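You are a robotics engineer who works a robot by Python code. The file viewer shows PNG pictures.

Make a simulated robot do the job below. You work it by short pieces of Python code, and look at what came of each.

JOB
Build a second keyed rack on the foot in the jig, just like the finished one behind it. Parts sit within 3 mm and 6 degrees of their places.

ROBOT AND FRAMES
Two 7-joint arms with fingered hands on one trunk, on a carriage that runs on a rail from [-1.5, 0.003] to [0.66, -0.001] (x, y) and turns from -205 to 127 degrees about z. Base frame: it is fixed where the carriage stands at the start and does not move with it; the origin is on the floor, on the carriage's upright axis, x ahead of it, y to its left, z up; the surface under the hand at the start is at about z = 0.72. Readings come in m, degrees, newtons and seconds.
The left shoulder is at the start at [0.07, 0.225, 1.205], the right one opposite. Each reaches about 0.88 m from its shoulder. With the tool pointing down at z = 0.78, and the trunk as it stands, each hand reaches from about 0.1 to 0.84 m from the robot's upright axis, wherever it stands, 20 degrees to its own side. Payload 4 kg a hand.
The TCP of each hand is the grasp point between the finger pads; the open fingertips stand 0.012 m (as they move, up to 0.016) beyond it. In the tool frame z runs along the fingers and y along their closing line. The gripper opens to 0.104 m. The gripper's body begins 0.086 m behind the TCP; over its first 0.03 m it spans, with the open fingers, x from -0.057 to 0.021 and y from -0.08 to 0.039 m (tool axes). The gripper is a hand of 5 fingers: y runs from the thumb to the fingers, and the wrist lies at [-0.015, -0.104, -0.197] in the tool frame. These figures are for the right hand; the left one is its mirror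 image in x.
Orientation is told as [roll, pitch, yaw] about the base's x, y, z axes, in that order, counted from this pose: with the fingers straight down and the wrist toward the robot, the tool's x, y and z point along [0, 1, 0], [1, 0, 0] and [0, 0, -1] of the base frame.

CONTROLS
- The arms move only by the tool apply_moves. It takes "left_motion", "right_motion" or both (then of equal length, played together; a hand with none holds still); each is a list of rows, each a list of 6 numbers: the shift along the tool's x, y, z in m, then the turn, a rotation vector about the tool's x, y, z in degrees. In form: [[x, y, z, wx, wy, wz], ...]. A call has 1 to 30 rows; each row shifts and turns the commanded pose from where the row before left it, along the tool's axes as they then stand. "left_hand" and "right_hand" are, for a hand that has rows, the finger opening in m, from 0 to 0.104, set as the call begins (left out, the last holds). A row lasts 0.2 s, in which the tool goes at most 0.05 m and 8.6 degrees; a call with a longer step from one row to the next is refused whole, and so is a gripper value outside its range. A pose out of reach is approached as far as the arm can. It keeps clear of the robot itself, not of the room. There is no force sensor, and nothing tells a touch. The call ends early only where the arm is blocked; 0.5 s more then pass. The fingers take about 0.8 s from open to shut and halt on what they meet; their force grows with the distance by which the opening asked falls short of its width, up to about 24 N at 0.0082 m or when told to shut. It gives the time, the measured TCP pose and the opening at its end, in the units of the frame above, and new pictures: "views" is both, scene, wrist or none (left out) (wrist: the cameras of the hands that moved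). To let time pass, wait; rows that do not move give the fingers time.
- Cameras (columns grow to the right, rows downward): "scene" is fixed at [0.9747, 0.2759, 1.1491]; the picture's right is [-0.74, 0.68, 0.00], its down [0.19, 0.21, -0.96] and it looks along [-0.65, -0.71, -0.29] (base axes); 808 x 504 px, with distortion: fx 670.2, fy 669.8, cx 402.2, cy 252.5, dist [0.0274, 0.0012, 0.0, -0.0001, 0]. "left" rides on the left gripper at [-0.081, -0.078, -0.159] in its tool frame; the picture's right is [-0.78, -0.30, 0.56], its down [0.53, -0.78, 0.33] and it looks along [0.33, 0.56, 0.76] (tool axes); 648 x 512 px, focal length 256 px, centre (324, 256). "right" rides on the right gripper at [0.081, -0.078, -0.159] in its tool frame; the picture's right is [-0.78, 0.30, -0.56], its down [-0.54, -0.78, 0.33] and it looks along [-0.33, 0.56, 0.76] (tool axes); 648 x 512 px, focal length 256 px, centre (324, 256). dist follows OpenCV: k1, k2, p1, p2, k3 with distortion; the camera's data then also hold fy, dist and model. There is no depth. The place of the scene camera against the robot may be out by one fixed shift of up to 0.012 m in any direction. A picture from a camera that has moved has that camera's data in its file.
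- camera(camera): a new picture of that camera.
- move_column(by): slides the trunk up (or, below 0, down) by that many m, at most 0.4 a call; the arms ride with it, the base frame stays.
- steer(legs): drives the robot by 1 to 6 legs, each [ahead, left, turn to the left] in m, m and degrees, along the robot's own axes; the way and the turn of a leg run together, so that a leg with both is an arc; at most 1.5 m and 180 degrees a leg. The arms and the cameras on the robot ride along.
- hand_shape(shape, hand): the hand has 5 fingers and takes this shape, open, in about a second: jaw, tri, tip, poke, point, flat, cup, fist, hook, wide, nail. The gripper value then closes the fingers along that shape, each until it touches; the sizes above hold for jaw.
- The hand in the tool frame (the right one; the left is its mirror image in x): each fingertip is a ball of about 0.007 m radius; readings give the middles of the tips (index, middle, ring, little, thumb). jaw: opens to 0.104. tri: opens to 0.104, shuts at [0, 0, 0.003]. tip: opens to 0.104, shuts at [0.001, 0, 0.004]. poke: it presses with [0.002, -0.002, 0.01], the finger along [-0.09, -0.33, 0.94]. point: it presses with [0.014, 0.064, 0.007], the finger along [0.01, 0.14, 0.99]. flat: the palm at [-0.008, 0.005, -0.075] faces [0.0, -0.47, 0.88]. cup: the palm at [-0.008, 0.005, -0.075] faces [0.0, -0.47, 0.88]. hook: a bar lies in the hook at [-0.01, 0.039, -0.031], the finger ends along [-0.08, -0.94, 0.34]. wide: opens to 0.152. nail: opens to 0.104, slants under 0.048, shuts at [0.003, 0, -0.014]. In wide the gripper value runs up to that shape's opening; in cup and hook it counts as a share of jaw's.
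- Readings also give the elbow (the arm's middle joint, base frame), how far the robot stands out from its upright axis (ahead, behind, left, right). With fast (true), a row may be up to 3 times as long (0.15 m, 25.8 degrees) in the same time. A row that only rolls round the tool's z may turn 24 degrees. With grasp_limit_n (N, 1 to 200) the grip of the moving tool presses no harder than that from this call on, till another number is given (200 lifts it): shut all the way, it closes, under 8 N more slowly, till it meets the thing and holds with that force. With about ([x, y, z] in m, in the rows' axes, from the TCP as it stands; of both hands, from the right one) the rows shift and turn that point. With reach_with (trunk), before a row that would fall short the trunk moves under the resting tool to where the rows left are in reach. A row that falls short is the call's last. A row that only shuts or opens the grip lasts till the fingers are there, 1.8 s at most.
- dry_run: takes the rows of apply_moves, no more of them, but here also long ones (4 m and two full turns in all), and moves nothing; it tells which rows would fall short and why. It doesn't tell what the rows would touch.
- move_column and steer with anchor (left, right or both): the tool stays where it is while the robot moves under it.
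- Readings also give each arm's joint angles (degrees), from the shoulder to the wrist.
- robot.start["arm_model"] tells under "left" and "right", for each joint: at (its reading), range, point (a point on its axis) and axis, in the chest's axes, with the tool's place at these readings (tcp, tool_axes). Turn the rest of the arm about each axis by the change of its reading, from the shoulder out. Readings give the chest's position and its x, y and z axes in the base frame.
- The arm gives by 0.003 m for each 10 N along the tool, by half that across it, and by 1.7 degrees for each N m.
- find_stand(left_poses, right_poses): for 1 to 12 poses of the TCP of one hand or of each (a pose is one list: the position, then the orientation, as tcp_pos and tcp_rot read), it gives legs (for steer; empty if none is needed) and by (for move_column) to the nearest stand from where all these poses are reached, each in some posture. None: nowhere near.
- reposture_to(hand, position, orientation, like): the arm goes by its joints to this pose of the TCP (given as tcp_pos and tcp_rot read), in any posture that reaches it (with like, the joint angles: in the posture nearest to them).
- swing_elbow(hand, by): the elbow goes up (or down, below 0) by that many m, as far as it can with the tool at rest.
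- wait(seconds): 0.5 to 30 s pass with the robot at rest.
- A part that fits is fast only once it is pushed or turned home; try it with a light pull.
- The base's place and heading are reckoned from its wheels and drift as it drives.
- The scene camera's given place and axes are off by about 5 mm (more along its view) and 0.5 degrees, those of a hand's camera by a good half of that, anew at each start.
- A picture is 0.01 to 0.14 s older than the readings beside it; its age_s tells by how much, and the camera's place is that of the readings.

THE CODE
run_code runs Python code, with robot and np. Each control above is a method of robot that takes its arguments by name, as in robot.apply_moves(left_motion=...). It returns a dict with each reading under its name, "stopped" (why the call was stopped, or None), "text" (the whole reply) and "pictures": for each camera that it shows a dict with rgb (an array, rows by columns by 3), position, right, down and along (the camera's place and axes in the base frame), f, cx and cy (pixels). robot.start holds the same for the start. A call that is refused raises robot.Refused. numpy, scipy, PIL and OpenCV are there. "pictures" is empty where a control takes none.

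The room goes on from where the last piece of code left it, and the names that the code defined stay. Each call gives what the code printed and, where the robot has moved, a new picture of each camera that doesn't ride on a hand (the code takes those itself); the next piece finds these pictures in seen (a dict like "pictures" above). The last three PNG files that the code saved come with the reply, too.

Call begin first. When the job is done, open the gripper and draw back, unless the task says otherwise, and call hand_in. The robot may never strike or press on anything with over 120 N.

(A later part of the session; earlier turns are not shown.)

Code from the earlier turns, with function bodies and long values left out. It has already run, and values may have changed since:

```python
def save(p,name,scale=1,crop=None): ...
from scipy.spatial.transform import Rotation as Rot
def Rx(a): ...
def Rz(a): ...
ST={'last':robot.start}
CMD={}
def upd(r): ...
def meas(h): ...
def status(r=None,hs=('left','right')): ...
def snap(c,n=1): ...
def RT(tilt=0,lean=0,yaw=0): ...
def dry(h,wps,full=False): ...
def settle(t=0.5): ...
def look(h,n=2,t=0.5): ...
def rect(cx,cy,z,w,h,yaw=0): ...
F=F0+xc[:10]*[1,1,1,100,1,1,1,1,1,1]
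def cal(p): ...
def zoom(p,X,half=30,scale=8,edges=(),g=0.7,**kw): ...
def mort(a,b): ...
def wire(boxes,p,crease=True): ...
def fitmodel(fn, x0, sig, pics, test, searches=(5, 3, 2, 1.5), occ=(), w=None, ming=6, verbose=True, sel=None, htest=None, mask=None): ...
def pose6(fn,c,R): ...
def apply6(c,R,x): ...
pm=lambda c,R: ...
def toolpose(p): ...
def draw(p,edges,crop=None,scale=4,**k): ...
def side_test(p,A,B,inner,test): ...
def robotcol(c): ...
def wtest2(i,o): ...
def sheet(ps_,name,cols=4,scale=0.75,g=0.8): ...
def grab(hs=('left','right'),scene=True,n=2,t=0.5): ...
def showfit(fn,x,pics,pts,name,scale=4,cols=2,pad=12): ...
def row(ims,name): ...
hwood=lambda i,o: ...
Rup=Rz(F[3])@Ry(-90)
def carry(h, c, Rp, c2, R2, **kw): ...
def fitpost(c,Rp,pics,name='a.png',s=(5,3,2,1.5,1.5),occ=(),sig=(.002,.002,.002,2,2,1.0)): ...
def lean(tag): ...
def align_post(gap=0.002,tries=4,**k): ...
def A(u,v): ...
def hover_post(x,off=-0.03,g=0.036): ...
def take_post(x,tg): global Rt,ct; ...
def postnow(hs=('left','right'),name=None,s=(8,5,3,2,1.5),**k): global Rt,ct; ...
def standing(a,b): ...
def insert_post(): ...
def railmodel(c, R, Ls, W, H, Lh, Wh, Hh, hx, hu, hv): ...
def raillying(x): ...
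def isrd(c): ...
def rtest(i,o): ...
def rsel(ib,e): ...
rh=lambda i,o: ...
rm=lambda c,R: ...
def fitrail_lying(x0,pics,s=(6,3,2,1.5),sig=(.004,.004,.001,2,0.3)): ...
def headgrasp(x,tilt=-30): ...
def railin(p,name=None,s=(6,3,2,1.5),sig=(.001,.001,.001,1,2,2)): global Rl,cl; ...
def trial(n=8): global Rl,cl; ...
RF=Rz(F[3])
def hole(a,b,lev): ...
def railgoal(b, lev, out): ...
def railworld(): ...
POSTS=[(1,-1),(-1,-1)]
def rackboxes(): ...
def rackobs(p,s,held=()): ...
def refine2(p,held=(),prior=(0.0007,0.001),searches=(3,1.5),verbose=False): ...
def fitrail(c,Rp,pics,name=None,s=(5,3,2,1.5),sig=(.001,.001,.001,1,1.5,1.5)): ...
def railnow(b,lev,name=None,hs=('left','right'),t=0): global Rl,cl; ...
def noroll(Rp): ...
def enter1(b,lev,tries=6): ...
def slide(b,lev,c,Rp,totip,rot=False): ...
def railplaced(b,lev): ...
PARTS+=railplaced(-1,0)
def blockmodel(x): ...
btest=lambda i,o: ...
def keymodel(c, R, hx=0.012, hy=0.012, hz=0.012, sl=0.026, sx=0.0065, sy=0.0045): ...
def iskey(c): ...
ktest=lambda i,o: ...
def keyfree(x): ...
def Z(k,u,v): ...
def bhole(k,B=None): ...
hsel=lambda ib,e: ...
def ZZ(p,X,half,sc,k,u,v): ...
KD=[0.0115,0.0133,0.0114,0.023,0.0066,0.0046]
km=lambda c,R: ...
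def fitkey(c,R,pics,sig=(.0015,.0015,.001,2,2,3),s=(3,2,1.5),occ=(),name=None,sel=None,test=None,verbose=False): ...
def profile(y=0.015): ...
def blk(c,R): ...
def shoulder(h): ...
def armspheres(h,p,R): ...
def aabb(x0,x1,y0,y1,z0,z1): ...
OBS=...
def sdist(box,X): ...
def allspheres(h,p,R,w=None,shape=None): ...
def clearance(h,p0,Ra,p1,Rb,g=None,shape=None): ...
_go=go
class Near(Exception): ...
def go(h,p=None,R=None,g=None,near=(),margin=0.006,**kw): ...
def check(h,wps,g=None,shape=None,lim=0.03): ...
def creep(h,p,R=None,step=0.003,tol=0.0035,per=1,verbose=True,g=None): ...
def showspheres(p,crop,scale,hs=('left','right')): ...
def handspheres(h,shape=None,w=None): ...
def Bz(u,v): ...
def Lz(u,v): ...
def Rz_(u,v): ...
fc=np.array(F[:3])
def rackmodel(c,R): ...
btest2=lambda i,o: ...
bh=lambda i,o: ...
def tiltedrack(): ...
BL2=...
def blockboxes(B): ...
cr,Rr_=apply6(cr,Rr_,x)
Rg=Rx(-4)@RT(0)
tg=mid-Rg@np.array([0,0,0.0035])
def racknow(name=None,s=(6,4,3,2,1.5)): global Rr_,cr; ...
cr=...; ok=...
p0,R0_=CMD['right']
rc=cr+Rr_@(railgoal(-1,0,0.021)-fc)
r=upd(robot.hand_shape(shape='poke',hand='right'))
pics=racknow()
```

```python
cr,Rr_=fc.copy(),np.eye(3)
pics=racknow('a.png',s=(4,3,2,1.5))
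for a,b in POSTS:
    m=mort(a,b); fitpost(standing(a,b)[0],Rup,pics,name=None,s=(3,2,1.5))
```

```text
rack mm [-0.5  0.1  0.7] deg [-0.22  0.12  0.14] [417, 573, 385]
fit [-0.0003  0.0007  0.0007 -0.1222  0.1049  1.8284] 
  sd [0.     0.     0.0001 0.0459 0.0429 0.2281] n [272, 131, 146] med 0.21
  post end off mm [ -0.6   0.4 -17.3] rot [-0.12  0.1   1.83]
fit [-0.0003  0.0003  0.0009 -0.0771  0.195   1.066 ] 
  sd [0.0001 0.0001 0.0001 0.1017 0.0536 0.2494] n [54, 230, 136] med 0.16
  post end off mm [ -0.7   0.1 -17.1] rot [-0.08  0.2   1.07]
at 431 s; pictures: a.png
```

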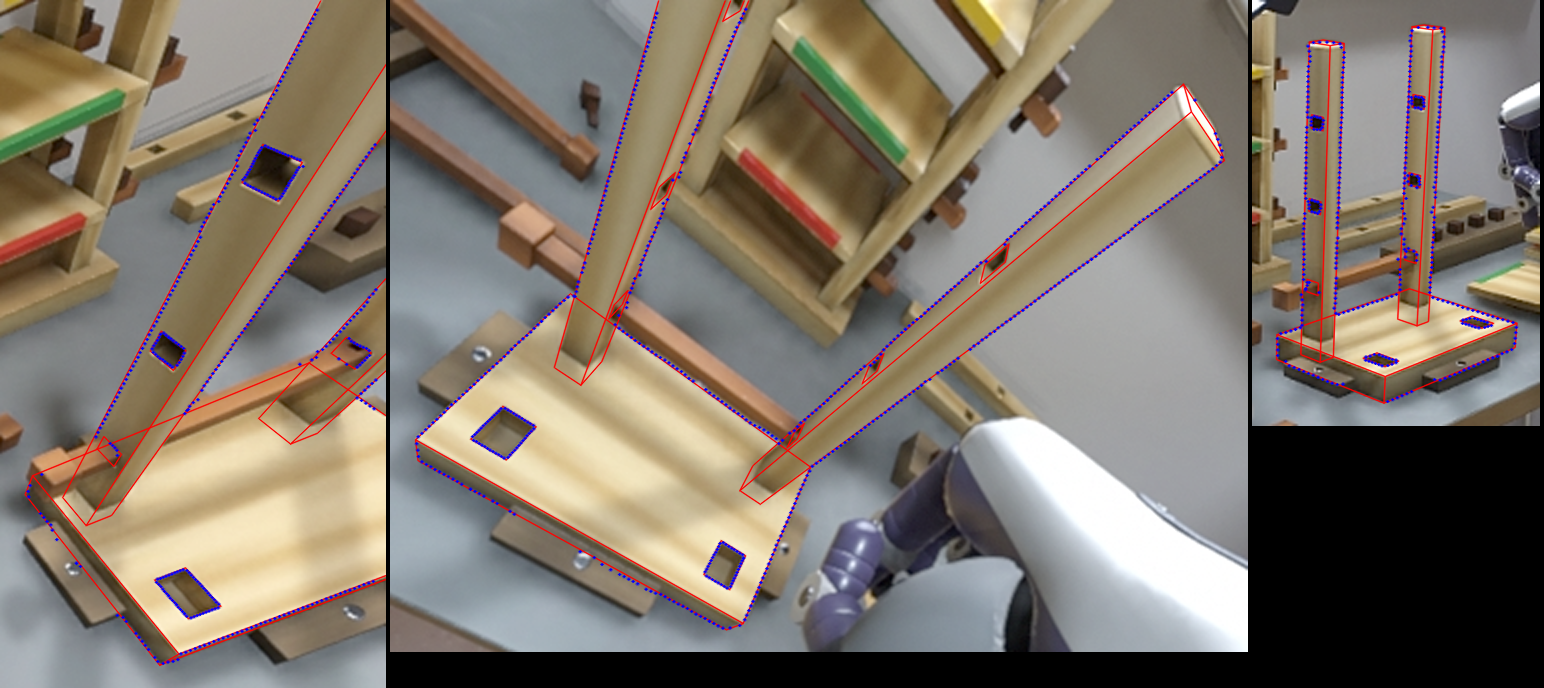

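```python
def setrack():
    OBS['rack']=[(fc-[0,0,0.011],RF,np.array([0.085,0.058,0.011]))]+rackboxes()+[aabb(0.056,0.264,-0.43,-0.369,0.72,0.7335),aabb(0.119,0.2,-0.475,-0.323,0.72,0.7335)]
    OBS['rail']=list(PARTS)
PARTS.clear(); setrack(); OBS['rail']=rm(railgoal(-1,0,0.021),RF)[0]
go('right',(0.02,-0.36,0.85),RT(30),near=())
r=upd(robot.hand_shape(shape='tip',hand='right'))
go('right',(0.03,-0.40,0.83),RT(35),g=0.028)
settle(); hb=OBS['rail']
pics=[refine2(snap(h,2),hb) for h in ('left','right','scene')]
c,Rp,n=fitrail(railgoal(-1,0,0.021),RF,pics,'a.png',s=(8,5,3,2),sig=(.004,.0003,.0003,.3,.2,.2)); print(n,c-railgoal(-1,0,0))
Rg=RT(-22,0,F[3]); tg=c+RF@[0.008,0,0]-Rg@np.array([0,0,0.0035])
go('left',tg+[0.035,0,0.015],Rg,g=0.032)
e=meas('left')[0]-CMD['left'][0]; tg=tg-0.7*e
ok=creep('left',tg,step=0.008,tol=0.004)
p=refine2(look('left'),hb); t,R=toolpose(p); print('head in tool',R.T@(c+RF@[0.008,0,0]-t))
row([zoom(p,c,40,8,wire(rm(c,RF)[0],p))],'b.png')
```

```text
right at [ 0.0203 -0.3615  0.8515] [29.9, 0.1, -89.7] err mm [ 0.3 -1.5  1.5] deg [0.1 0.1 0.3] w 0.0001
right at [ 0.031 -0.404  0.833] [34.8, 0.1, -89.6] err mm [ 1. -4.  3.] deg [0.1 0.2 0.4] w 0.0422
[48, 42, 38] [ 0.0224 -0.0001 -0.0002]
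left at [ 0.2965 -0.4319  0.8056] [-21.8, 0.1, -90.3] err mm [0.5 1.8 1.1] deg [ 0.1 -0.2 -0.1] w 0.0317
creep ok cmd [ 0.2606 -0.435   0.7887] meas [ 0.2604 -0.4318  0.7884] [-21.8, 0.0, -90.3] lag mm [ 0.5  0.   0.9  1.  -0.2]
head in tool [-0.0002  0.0016  0.0021]
at 440 s; pictures: scene, a.png, b.png
```

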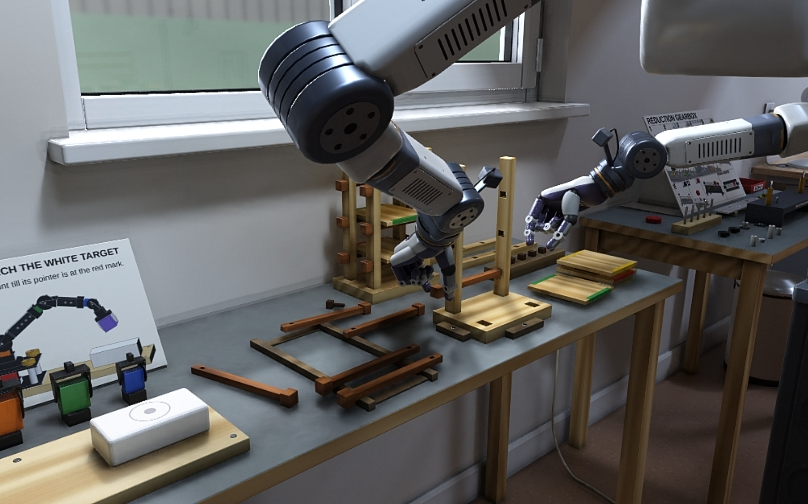

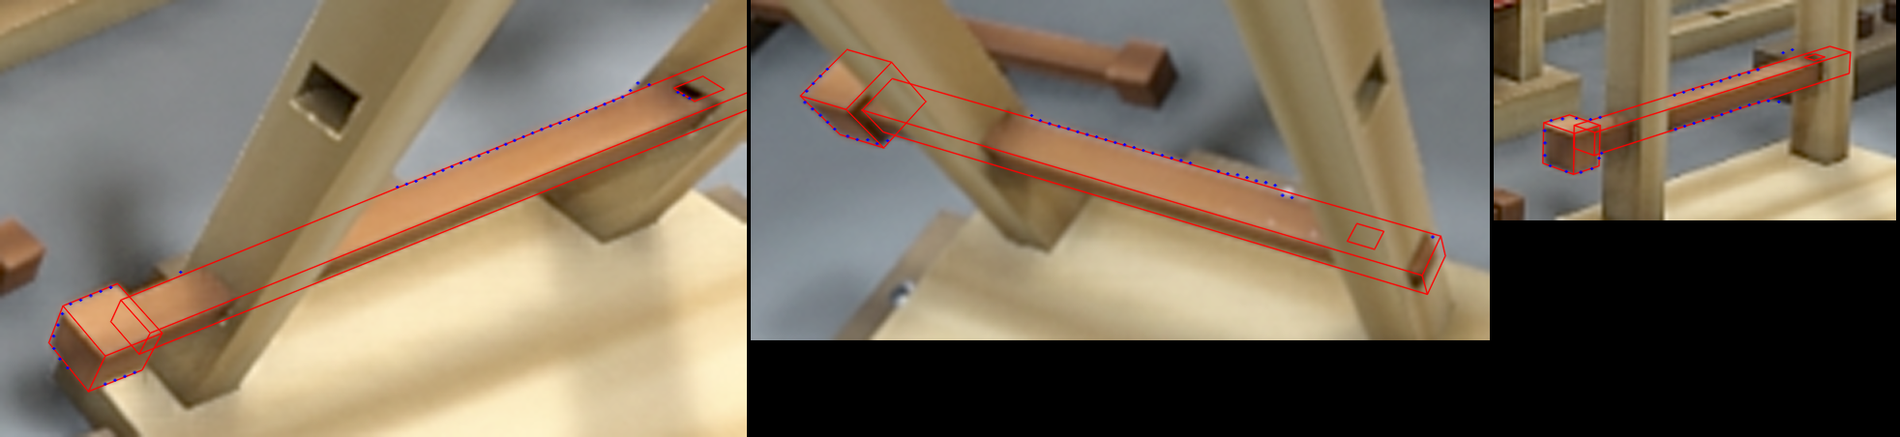

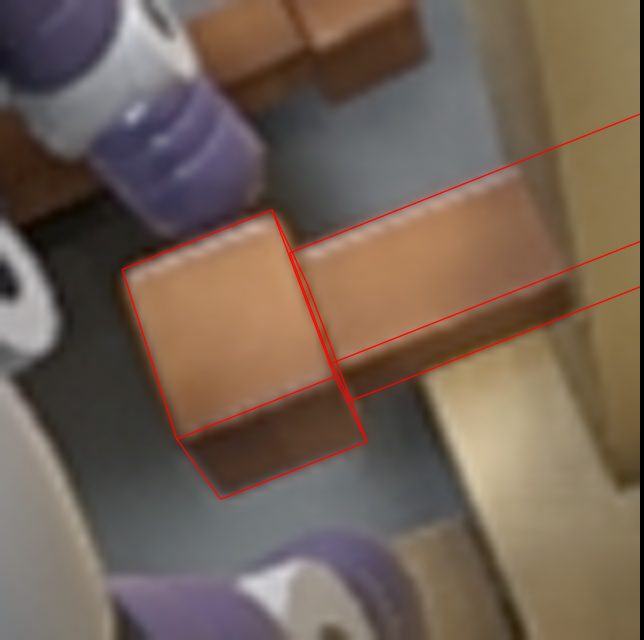

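```python
def rebias(h,a=0.4):
    p,R=CMD[h]; mp,mR=meas(h); CMD[h]=(p+a*(mp-p),Rot.from_rotvec(a*Rot.from_matrix(mR@R.T).as_rotvec()).as_matrix()@R)
def go(h,p=None,R=None,g=None,near=(),margin=0.006,free=None,**kw):
    p0,Ra=CMD[h]; p1=p0 if p is None else np.array(p,float); Rb=Ra if R is None else R
    if near!='all':
        b=clearance(h,p0,Ra,p1,Rb,g); bad={k:(round(v[0]*1000,1),)+v[1:] for k,v in b.items() if k not in near and v[0]<(margin if k!='other' else 0.012)}
        if bad: raise Near(str(bad))
    r=_go(h,p,R,g,**kw)
    if (free or (free is None and near==())) and not r['stopped'] and np.linalg.norm(p1-p0)>0.012: rebias(h)
    return r
def carry(h,c,Rp,c2,R2,near='all',**kw):
    p,R=CMD[h]; dR=R2@Rp.T; return go(h,c2+dR@(p-c),dR@R,near=near,**kw)
_go('left',CMD['left'][0]+[0,-0.0014,0.001],quiet=True)
_go('left',g=0.0,hold=5,grasp_limit_n=10)
p0=CMD['left'][0].copy()
creep('left',p0-RF[:,0]*0.019,step=0.005,tol=0.003)
creep('left',p0-RF[:,0]*0.0255,step=0.0015,tol=0.0028)
_go('left',CMD['left'][0]+[0.0015,0,0],quiet=True)
_go('left',g=0.034,hold=3,quiet=True)
go('left',CMD['left'][0]+[0.03,0,0.01],step=0.015,near=('rack','rail'),free=True)
PARTS+=railplaced(-1,0); setrack()
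go('left',(0.38,-0.43,0.84),RT(-25))
settle(); pics=[refine2(snap(h,2)) for h in ('left','right','scene')]
PARTS.clear(); c,Rp,n=fitrail(railgoal(-1,0,0),RF,pics,'a.png',sig=(.002,.0003,.0003,.3,.2,.2)); print(n,c-railgoal(-1,0,0)); PARTS+=railplaced(-1,0)
```

```text
left at [ 0.2603 -0.4346  0.7901] [-21.8, -0.1, -90.3] err mm [-0.3  1.8  0.4] deg [-0.1 -0.2 -0.1] w 0.0136
creep ok cmd [ 0.2416 -0.4363  0.7897] meas [ 0.2422 -0.4359  0.7909] [-21.8, 0.0, -90.3] lag mm [ 0.6 -0.2 -1.5  0.6]
creep ok cmd [ 0.2351 -0.4363  0.7897] meas [ 0.2365 -0.4356  0.7893] [-21.8, -0.1, -90.2] lag mm [-0.4  0.9 -0.4  0.5  1.4]
left at [ 0.2671 -0.4355  0.7998] [-21.8, -0.1, -90.3] err mm [0.5 0.8 0.1] deg [-0.1 -0.2 -0.1] w 0.0358
left at [ 0.3816 -0.4289  0.8411] [-25.1, 0.1, -90.2] err mm [1.6 1.1 1.1] deg [ 0.1  0.1 -0.2] w 0.0358
[26, 49, 29] [ 0.0007 -0.     -0.0002]
at 452 s; pictures: scene, a.png
```

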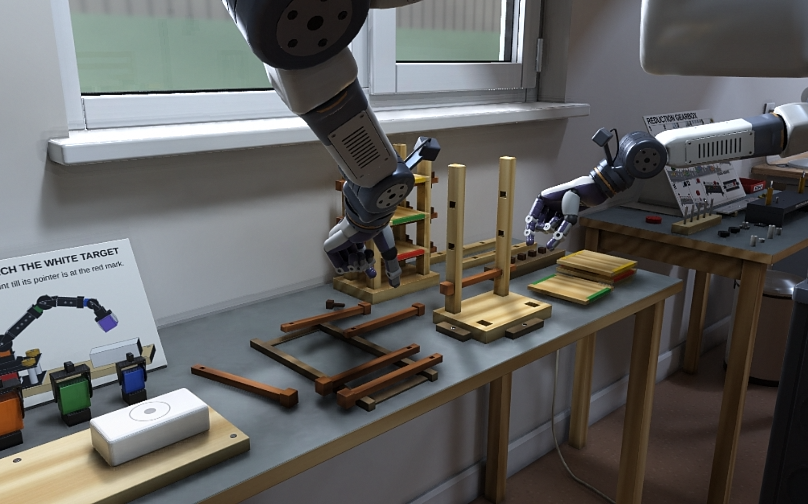

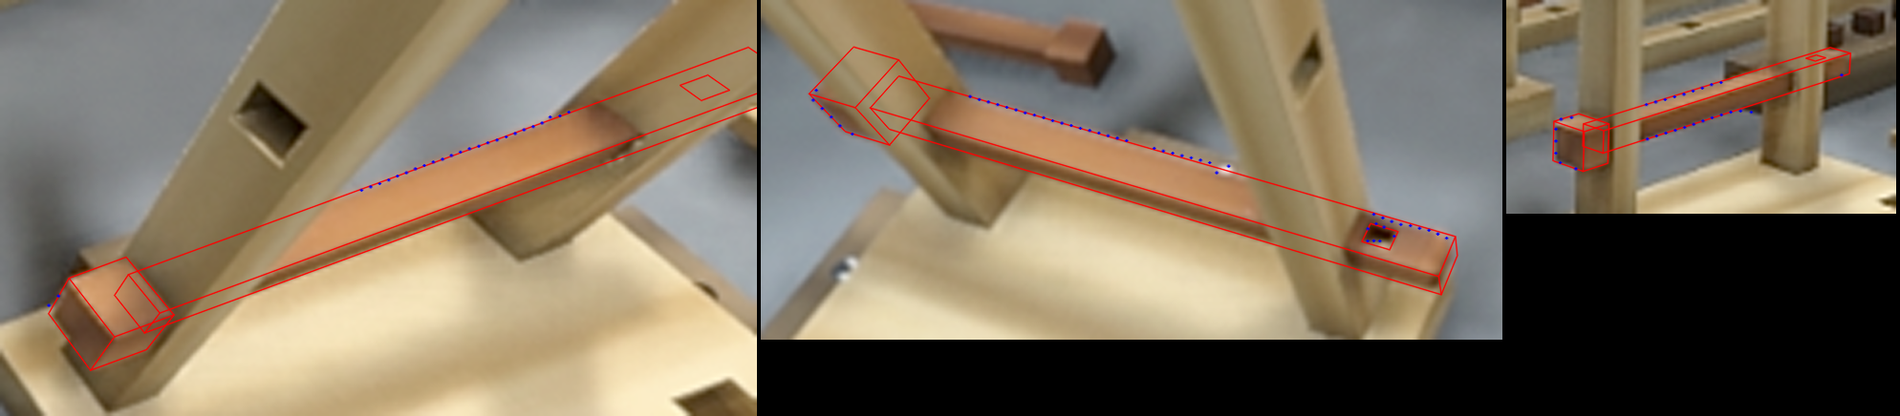

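```python
KT=33
def keytop(c,R): 
    cs=[c+R@np.array([a*KD[0]/2,b*KD[1]/2,KD[2]/2]) for a,b in[(1,1),(-1,1),(-1,-1),(1,-1)]]; return [(cs[i],cs[(i+1)%4]) for i in range(4)]
def refblock(p):
    p=cal(p); f=pose6(lambda c,R: blk(c,R),np.array([BL2[0],BL2[1],BL2[2]-BL2[6]/2]),Rz(BL2[3]))
    x,pts=fitmodel(f,np.zeros(6),[.001,.001,.0005,.05,.05,.15],[p],btest,searches=(3,2,1.5),ming=3,htest=bh,verbose=False)
    return x[:3],len(pts[0])
def hoverkey(k):
    hc=bhole(k,BL2)+[0,0,KD[2]/2]; Rg=RT(KT,0,BL2[3]); tg=hc+[0,0,0.0022]-Rg@np.array([0,0,0.0035])
    go('right',(tg[0]-0.01,-0.50,0.83),Rg,g=0.028,quiet=True)
    go('right',tg+[-0.012,0,0.03],quiet=True)
    go('right',tg+[-0.004,0,0.012],near=('block',),free=True,step=0.01,quiet=True)
    p=cal(look('right',3)); c,R,n=fitkey(hc,Rz(BL2[3]),[p],sig=(.002,.002,.0003,.3,.3,2),s=(4,3,2,1.5),sel=hsel,name='a.png')
    t,Rt_=toolpose(p); d=(c+[0,0,0.0022])-(t+Rt_@np.array([0,0,0.0035])); print(n,'key',c-hc,'yaw',Rot.from_matrix(R).as_rotvec(degrees=True)[2],'to go',d,'block',refblock(p))
    return CMD['right'][0]+d,p
tgk,p=hoverkey(1); print(tgk,ST['last']['right_fingertips'])
row([zoom(p,bhole(1,BL2),(110,80),5,g=0.6)],'b.png')
```

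```text
[11] key [ 0.0011  0.0018 -0.    ] yaw 0.4566238767551072 to go [ 0.0054  0.0036 -0.0136] block (array([ 0.0009,  0.0004, -0.0008]), 149)
[-0.1645 -0.5328  0.7558] [[0.0, 0.0212, 0.0034], [-0.0092, -0.0046, -0.0461], [-0.025, -0.0066, -0.0553], [-0.0368, -0.008, -0.0621], [-0.0003, -0.0216, 0.0031]]
at 456 s; pictures: scene, a.png, b.png
```

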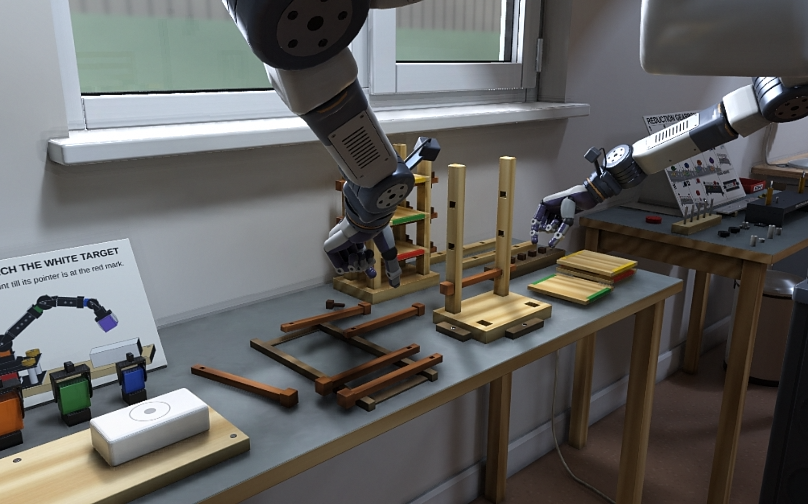

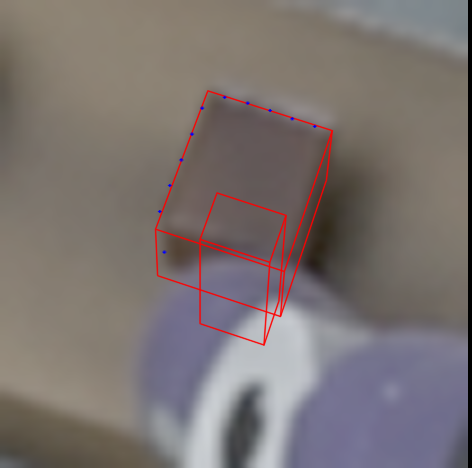

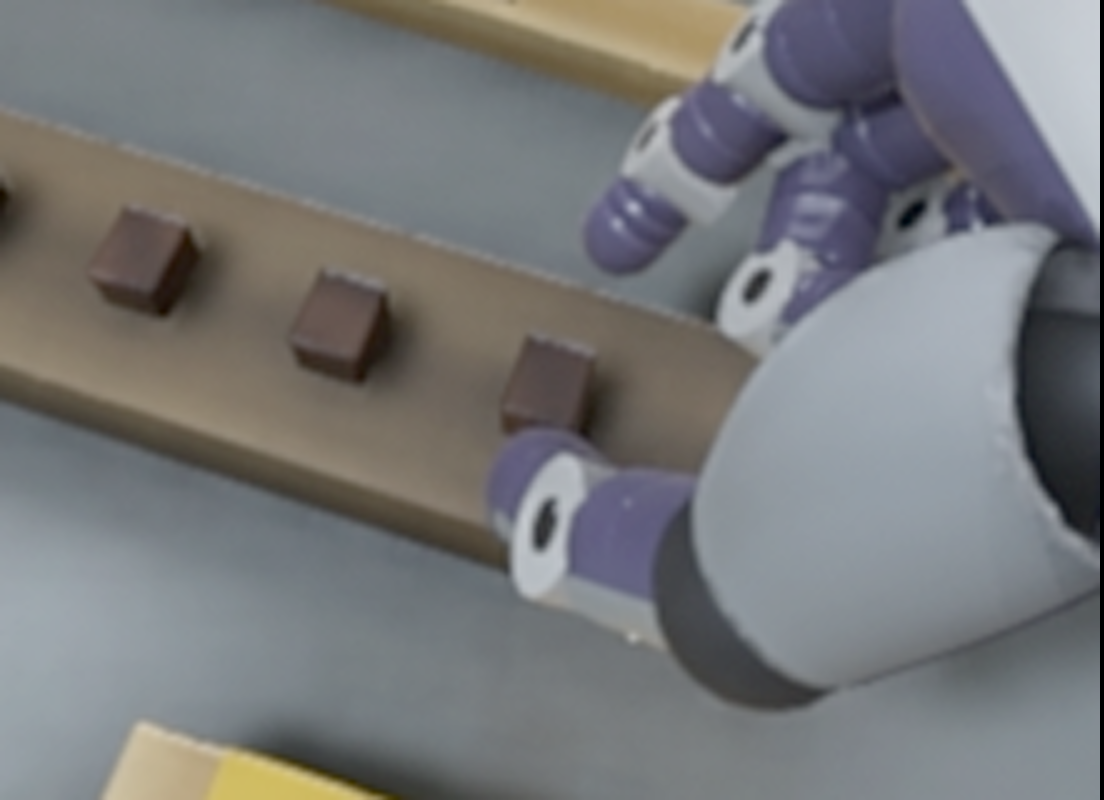

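```python
def keytarget(k,p):
    off,n=refblock(p); hc=bhole(k,BL2)+[0,0,KD[2]/2]+off; t,Rt_=toolpose(p)
    return CMD['right'][0]+(hc+[0,0,0.0027])-(t+Rt_@np.array([0,0,0.0035]))
def takekey(k,p):
    global ck,Rk_,Rk0
    tgk=keytarget(k,p)
    _go('right',tgk+[0,0,0.008],quiet=True)
    creep('right',tgk,step=0.004,tol=0.004)
    p=cal(look('right',2)); d=keytarget(k,p)-CMD['right'][0]; print('left to go',np.round(d*1000,1))
    if np.abs(d[:2]).max()>0.0012 or d[2]<-0.0012:
        _go('right',CMD['right'][0]+d*[1,1,0.8],quiet=True); p=cal(look('right',2)); d=keytarget(k,p)-CMD['right'][0]; print('left to go',np.round(d*1000,1))
    if np.abs(d).max()>0.002: print('not there'); return False
    r=_go('right',g=0.0,hold=6,grasp_limit_n=7); print(r['right_fingertips'])
    if r['right_grip_width']<0.005: print('no key'); return False
    p=cal(look('right',2)); off,n=refblock(p); t,R=toolpose(p); ck=R.T@(bhole(k,BL2)+[0,0,KD[2]/2]+off-t); Rk_=R.T@Rz(BL2[3]); Rk0=Rk_.copy(); print('key in tool',np.round(ck*1000,1))
    _go('right',CMD['right'][0]+[0,0,0.045],step=0.007)
    return ST['last']['right_grip_width']>0.005
ok=takekey(1,p); print(ok)
p=cal(look('right',3)); s=cal(snap('scene',3)); t,R=toolpose(p)
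row([zoom(p,t,30,10,wire(km(t+R@ck,R@Rk_)[0],p),g=0.6),zoom(s,t,25,12,wire(km(t+R@ck,R@Rk_)[0],s),g=0.6)],'a.png')
```

```text
creep ok cmd [-0.1647 -0.5342  0.7555] meas [-0.1631 -0.5353  0.7564] [32.9, -0.1, -89.1] lag mm [-1.   0.9]
left to go [-1.1 -1.1 -0.2]
right at [-0.1654 -0.5326  0.7563] [32.8, 0.1, -89.1] err mm [-0.7  1.6  0.8] deg [ 0.   0.1 -0.1] w 0.0098
[[0.0006, 0.0062, 0.0028], [-0.0088, -0.0026, -0.0584], [-0.025, -0.0053, -0.0645], [-0.037, -0.0064, -0.0703], [0.0009, -0.014, 0.0025]]
key in tool [-2.4  0.   5. ]
right at [-0.1643 -0.5325  0.8011] [32.7, 0.0, -89.2] err mm [0.4 1.7 0.6] deg [-0.1  0.2 -0.2] w 0.0077
True
at 464 s; pictures: scene, a.png
```

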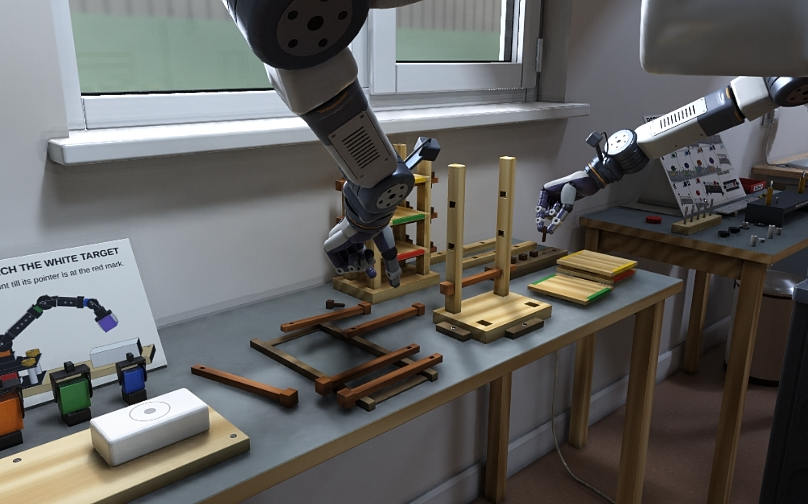

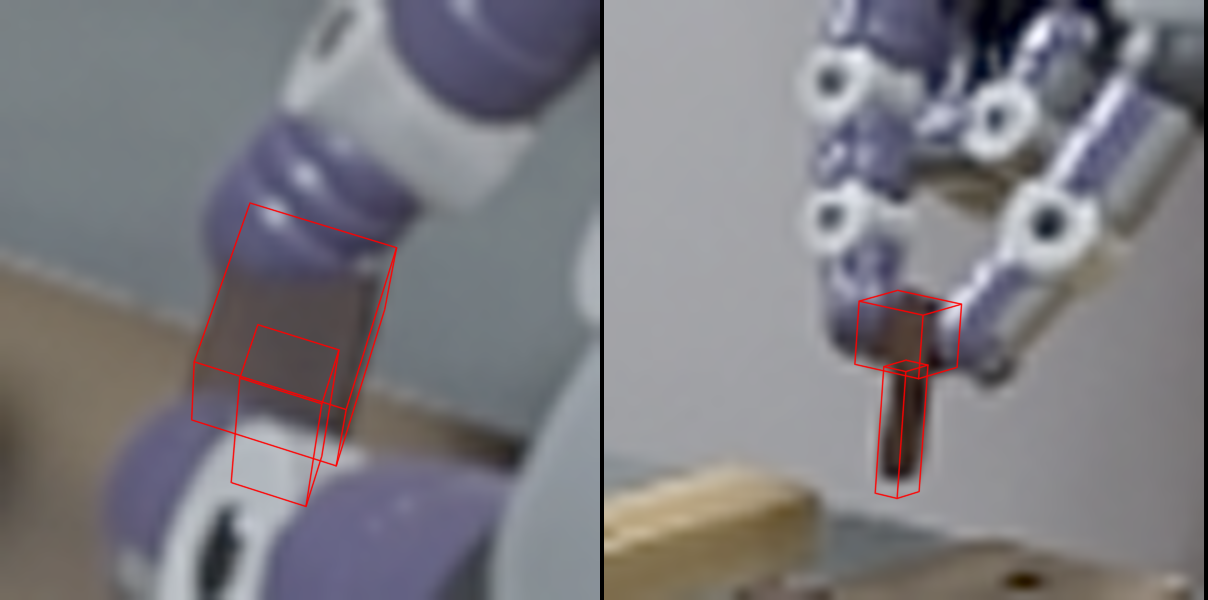

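```python
def keyhole(b,lev): return railgoal(b,lev,0)+RF@np.array([-0.1473,0,0.005])
KL=0.0057+0.0225
kh=keyhole(-1,0); Rg=RT(KT,0,F[3]); tgh=kh+[0,0,KL+0.008]-Rg@ck
Rv=Rx(-15)@RT(-10)
dry('left',[((0.27,-0.335,0.81),Rv),((0.20,-0.335,0.80),Rv)])
go('right',tgh+[-0.06,0,0.02],Rg,step=0.03)
go('left',(0.29,-0.335,0.81),Rv,g=0.02)
go('left',(0.205,-0.335,0.80),Rv)
go('right',tgh+[-0.008,0,0],step=0.02,margin=0.003,free=True)
settle()
pics=[refine2(snap(h,2),verbose=True) for h in ('left','right','scene')]
t,R=toolpose(pics[1]); c,Rp=t+R@ck,R@Rk_
row([zoom(p,c-[0,0,0.015],h_,s_,wire(km(c,Rp)[0],p),g=0.6) for p,h_,s_ in zip(pics,(36,36,24),(8,8,12))],'a.png')
sheet(pics[:2],'b.png',2,1.3)
```

```text
every row is in reach
right at [ 0.022  -0.4306  0.8544] [33.1, -0.2, -90.1] err mm [0.7 2.5 1.2] deg [-0.2 -0.1  0.1] w 0.0067
left at [ 0.288  -0.3338  0.8108] [-10.2, -15.3, -89.8] err mm [-2.   1.2  0.8] deg [-0.3  0.2  0.1] w 0.0176
left at [ 0.2047 -0.3343  0.8004] [-9.9, -14.8, -89.9] err mm [-0.3  0.7  0.4] deg [ 0.2 -0.1  0.1] w 0.0173
right at [ 0.0735 -0.434   0.8332] [33.2, -0.1, -89.9] err mm [ 0.2 -0.9  0. ] deg [-0.  -0.2  0.3] w 0.0067
left [ 1.1 -0.4  0.5] [ 0.   -0.03  0.01] 427 0.09
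right [ 0.3  0.4 -0.7] [ 0.06 -0.03 -0.01] 546 0.16
scene [ 0. -0. -0.] [ 0.   -0.01 -0.  ] 148 0.05
at 470 s; pictures: scene, a.png, b.png
```

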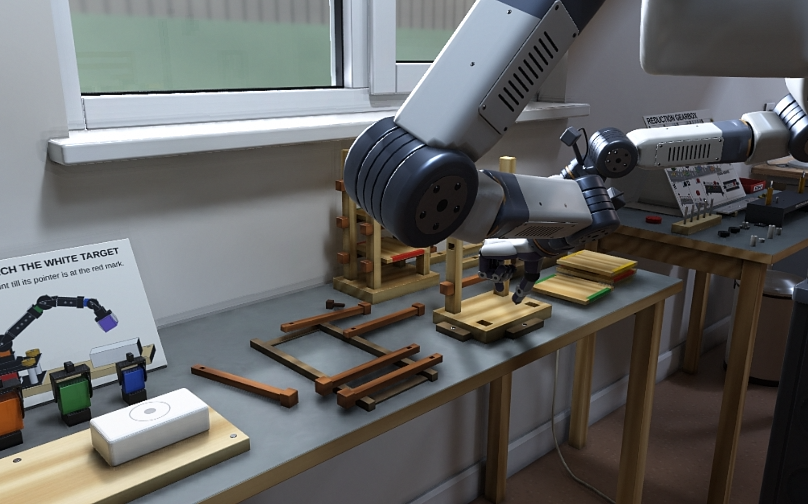

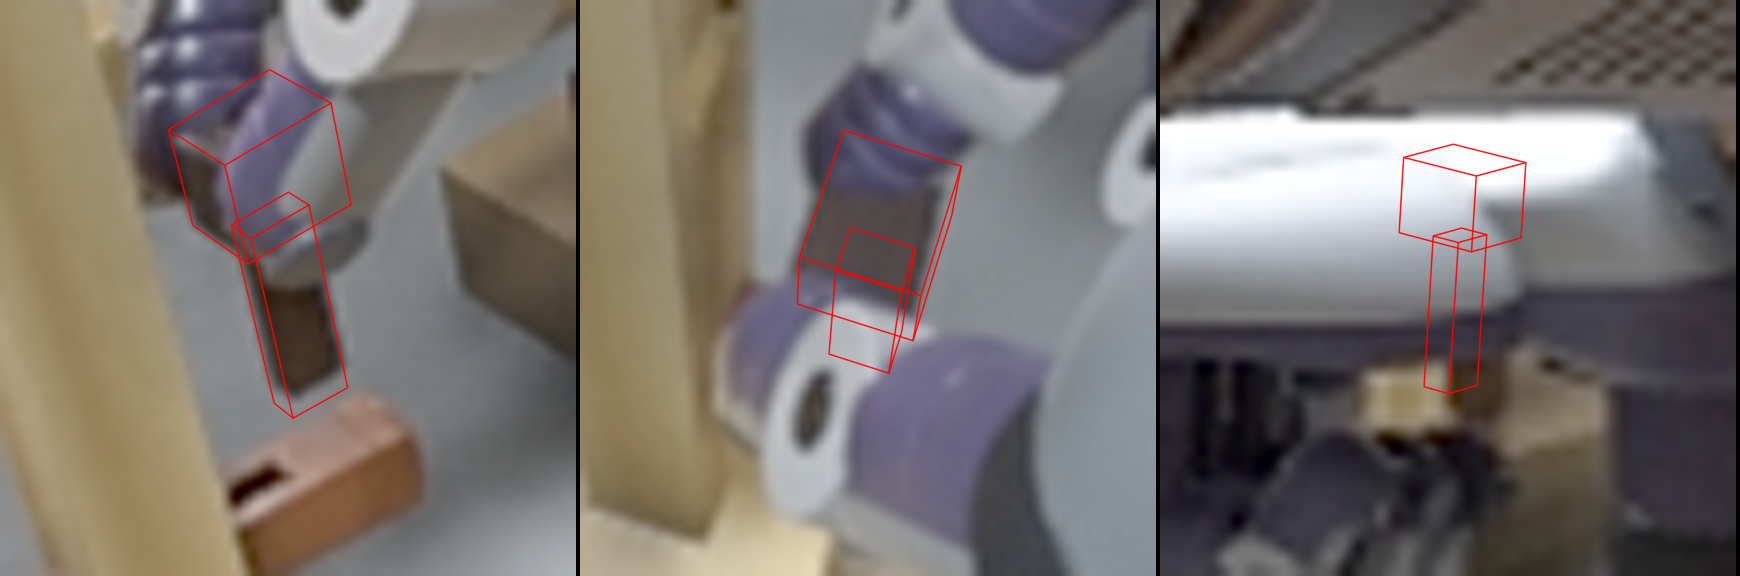

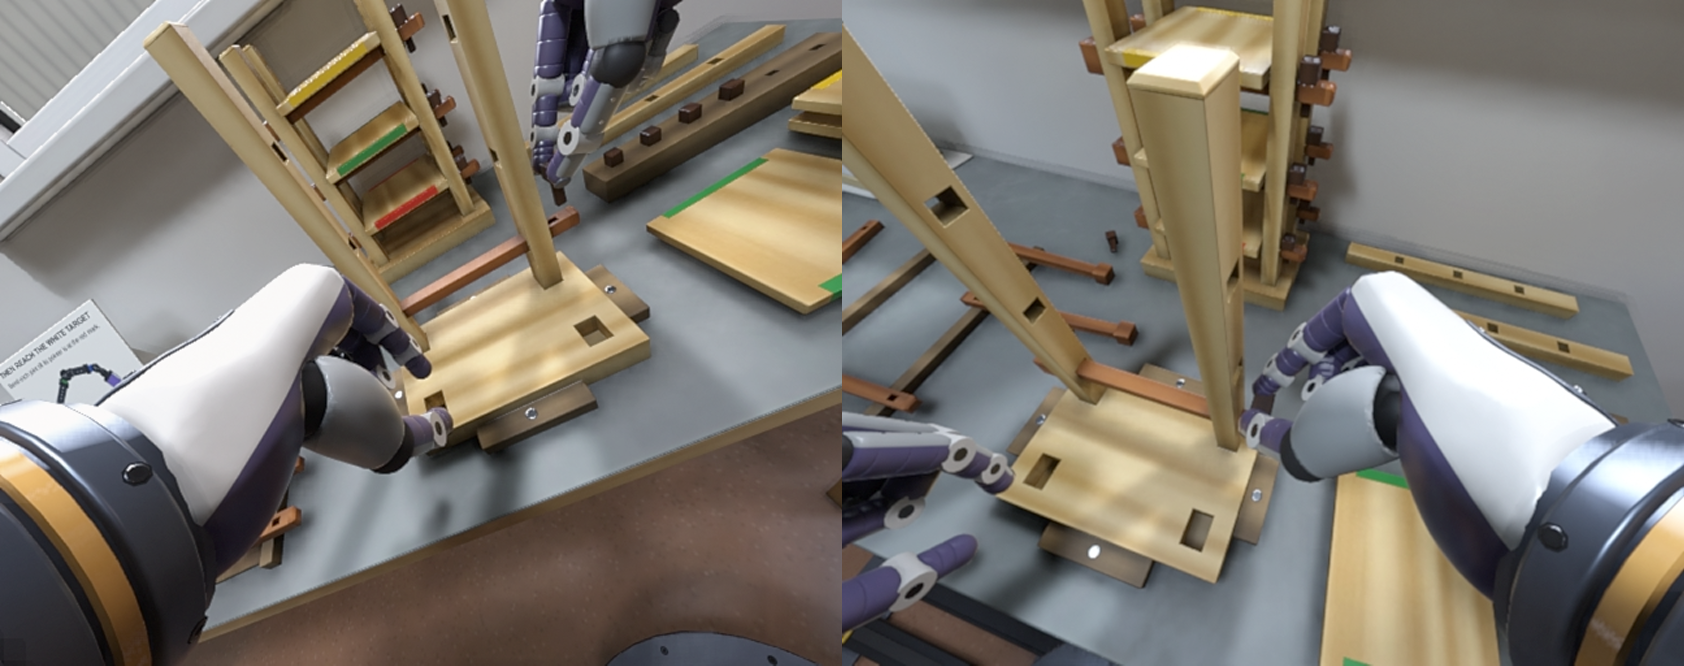

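```python
import inspect
names=[k for k,v in list(globals().items()) if callable(v) and getattr(v,'__module__',None) in (None,'__main__', globals().get('__name__')) and not k.startswith('__')]
status()
```

```text
save (p, name, scale=1, crop=None)
ray (p, u, v)
onz (p, u, v, z)
proj (p, X)
tri (obs)
rpy2R (r)
R2rpy (R)
Rx (a)
Ry (a)
Rz (a)
upd (r)
meas (h)
sync (h=None)
mkrows (p0, Ra, p1, Rb, step=0.04, astep=7.5, n=None)
status (r=None, hs=('left', 'right'))
dry (h, wps, full=False)
fk (h, q, full=False)
play (hrows, grip=None, views=None, **kw)
snap (c, n=1)
gam (p, g=0.7)
warp (p, O, U, V, w, h, res)
ortho (p, x0, x1, y0, y1, z, res=0.0004, grid=0.02, name=None, g=0.8)
RT (tilt=0, lean=0, yaw=0)
settle (t=0.5)
look (h, n=2, t=0.5)
sheet (ps_, name, cols=4, scale=0.75, g=0.8)
camR (p)
setcam (p, pos, Rc)
orth (M)
corr (p, d)
samp (img, uv)
fimg (p)
edgepts (p, A, B, *a, **k)
linres (p, A, B, pts)
draw (p, edges, crop=None, scale=4, **k)
rect (cx, cy, z, w, h, yaw=0)
footedges (f)
wood (c)
ftest (cl, cr)
side_test (p, A, B, inner, test)
footobs (p, f, search)
fitpose (p, f, d0=None, searches=(8, 4, 2, 2), prior=(0.005, 0.01))
viatcp (p)
joint (mode, sp=0.0007, sr=0.0015, free=True, extra=False)
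cal (p)
zoom (p, X, half=30, scale=8, edges=(), g=0.7, **kw)
mort (a, b)
boxedges (c, R, hs, cam, crease=False)
bedge (box, e)
wire (boxes, p, crease=True)
hits (box, o, X, shrink=0.0003)
inbox_ray (box, o, X)
to3d (p, A, B, pts)
fitmodel (fn, x0, sig, pics, test, searches=(5, 3, 2, 1.5), occ=(), w=None, ming=6, verbose=True, sel=None, htest=None, mask=None)
showfit (fn, x, pics, pts, name, scale=4, cols=2, pad=12)
holeedges (c, R, u, v, n, hu, hv)
postmodel (c, R, L=0.26, W=0.02, T=0.014, pitch=0.068, hu=0.011, hv=0.011)
lying (x)
wtest (i, o)
pend (i, s)
fitlying (x0, pics, s=(6, 3, 2, 1.5))
creep (h, p, R=None, step=0.003, tol=0.0035, per=1, verbose=True, g=None)
pose6 (fn, c, R)
apply6 (c, R, x)
pm (c, R)
toolpose (p)
inhand (p, fn, ct, Rt, test, sig=(0.002, 0.002, 0.002, 2, 2, 2), searches=(6, 3, 2, 1.5), name=None, **kw)
refine (p, prior=(0.0006, 0.0007), minn=40)
clipseg (p, A, B, near=0.035)
_edgepts (p, A, B, search=3, test=None, spacing=2.5, margin=2.0, ming=6, w=None)
_linres (p, A, B, pts)
_draw (p, edges, crop=None, scale=4, pts=None, g=0.8, col=(255, 0, 0), pad=12)
_side (p, A, B, inner, test)
robotcol (c)
wtest2 (i, o)
f (x)
_sheet (ps_, name, cols=4, scale=0.75, g=0.8)
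grab (hs=('left', 'right'), scene=True, n=2, t=0.5)
row (ims, name)
hwood (i, o)
carry (h, c, Rp, c2, R2, near='all', **kw)
fitpost (c, Rp, pics, name='a.png', s=(5, 3, 2, 1.5, 1.5), occ=(), sig=(0.002, 0.002, 0.002, 2, 2, 1.0))
lean (tag)
postnow (hs=('left', 'right'), name=None, s=(8, 5, 3, 2, 1.5), **k)
align_post (gap=0.002, tries=4, **k)
A (u, v)
hover_post (x, off=-0.03, g=0.036)
take_post (x, tg)
standing (a, b)
insert_post ()
railmodel (c, R, Ls, W, H, Lh, Wh, Hh, hx, hu, hv)
raillying (x)
isrd (c)
rtest (i, o)
rsel (ib, e)
rh (i, o)
rm (c, R)
fitrail_lying (x0, pics, s=(6, 3, 2, 1.5), sig=(0.004, 0.004, 0.001, 2, 0.3))
headgrasp (x, tilt=-30)
railin (p, name=None, s=(6, 3, 2, 1.5), sig=(0.001, 0.001, 0.001, 1, 2, 2))
trial (n=8)
hole (a, b, lev)
railgoal (b, lev, out)
railworld ()
rackboxes ()
rackobs (p, s, held=())
refine2 (p, held=(), prior=(0.0007, 0.001), searches=(3, 1.5), verbose=False)
fitrail (c, Rp, pics, name=None, s=(5, 3, 2, 1.5), sig=(0.001, 0.001, 0.001, 1, 1.5, 1.5))
railnow (b, lev, name=None, hs=('left', 'right'), t=0)
noroll (Rp)
enter1 (b, lev, tries=6)
slide (b, lev, c, Rp, totip, rot=False)
railplaced (b, lev)
blockmodel (x)
btest (i, o)
keymodel (c, R, hx=0.012, hy=0.012, hz=0.012, sl=0.026, sx=0.0065, sy=0.0045)
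iskey (c)
ktest (i, o)
keyfree (x)
Z (k, u, v)
bhole (k, B=None)
hsel (ib, e)
ZZ (p, X, half, sc, k, u, v)
km (c, R)
fitkey (c, R, pics, sig=(0.0015, 0.0015, 0.001, 2, 2, 3), s=(3, 2, 1.5), occ=(), name=None, sel=None, test=None, verbose=False)
profile (y=0.015)
blk (c, R)
handspheres (h, shape=None, w=None)
shoulder (h)
armspheres (h, p, R)
aabb (x0, x1, y0, y1, z0, z1)
sdist (box, X)
allspheres (h, p, R, w=None, shape=None)
clearance (h, p0, Ra, p1, Rb, g=None, shape=None)
_go (h, p=None, R=None, g=None, step=0.04, astep=7.5, n=None, hold=0, quiet=False, **kw)
check (h, wps, g=None, shape=None, lim=0.03)
showspheres (p, crop, scale, hs=('left', 'right'))
_hs (h, shape=None, w=None)
Bz (u, v)
Lz (u, v)
Rz_ (u, v)
rackmodel (c, R)
btest2 (i, o)
bh (i, o)
tiltedrack ()
blockboxes (B)
racknow (name=None, s=(6, 4, 3, 2, 1.5))
setrack ()
rebias (h, a=0.4)
keytop (c, R)
refblock (p)
hoverkey (k)
keytarget (k, p)
takekey (k, p)
keyhole (b, lev)
left [0.2049, -0.3343, 0.8004] [-9.9, -14.8, -89.9] w 0.0173 J [20.6, 35.4, -92.8, 115.4, -34.6, -75.6, 104.2] el [0.5689, -0.1762, 1.0344]
right [0.0731, -0.4338, 0.8333] [33.2, -0.1, -90.0] w 0.0067 J [5.4, 40.1, -45.4, 110.5, 17.7, -37.5, 65.6] el [-0.2753, -0.1051, 1.0383]
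t 469.7 base [0.166, -0.0007, -90.4] chest [0.1624, -0.0004, 1.3043] stopped None
at 470 s; pictures: none, as the robot has not moved
```

```python
print(KD,KL,ck, np.round(Rot.from_matrix(Rk0.T@Rk_).as_rotvec(degrees=True),1))
kh=keyhole(-1,0)
def keyworld():
    p,R=CMD['right']; return p+R@ck,R@Rk_
c,Rk=keyworld(); print('tip-hole',(c-KL*Rk[:,2]-kh)*1000, Rot.from_matrix(Rk).as_rotvec(degrees=True))
go('right',CMD['right'][0]+[0.008,0,-0.005],near='all',step=0.005)
pl=refine2(snap('left',3)); pr=cal(snap('right',2))
t,R=toolpose(pr); c,Rk=t+R@ck,R@Rk_
print('tip-hole',(c-KL*Rk[:,2]-kh)*1000)
hr=rect(kh[0],kh[1],kh[2],0.0075,0.0055,F[3])
row([zoom(pl,kh+[0,0,0.012],32,12,wire(km(c,Rk)[0],pl)+hr),zoom(pl,kh+[0,0,0.012],32,12)],'a.png')
save(pr,'b.png',2)
```

```text
[0.0115, 0.0133, 0.0114, 0.023, 0.0066, 0.0046] 0.0282 [-0.0024  0.      0.005 ] [0. 0. 0.]
tip-hole [-7.71   -0.4458  8.0167] [-0.1202 -0.3813 -0.1304]
right at [ 0.08   -0.4335  0.8282] [33.1, -0.1, -90.1] err mm [-1.4 -0.1  0. ] deg [-0.  0. -0.] w 0.0071
tip-hole [-0.1843 -0.2857  3.6689]
at 471 s; pictures: scene, a.png, b.png
```

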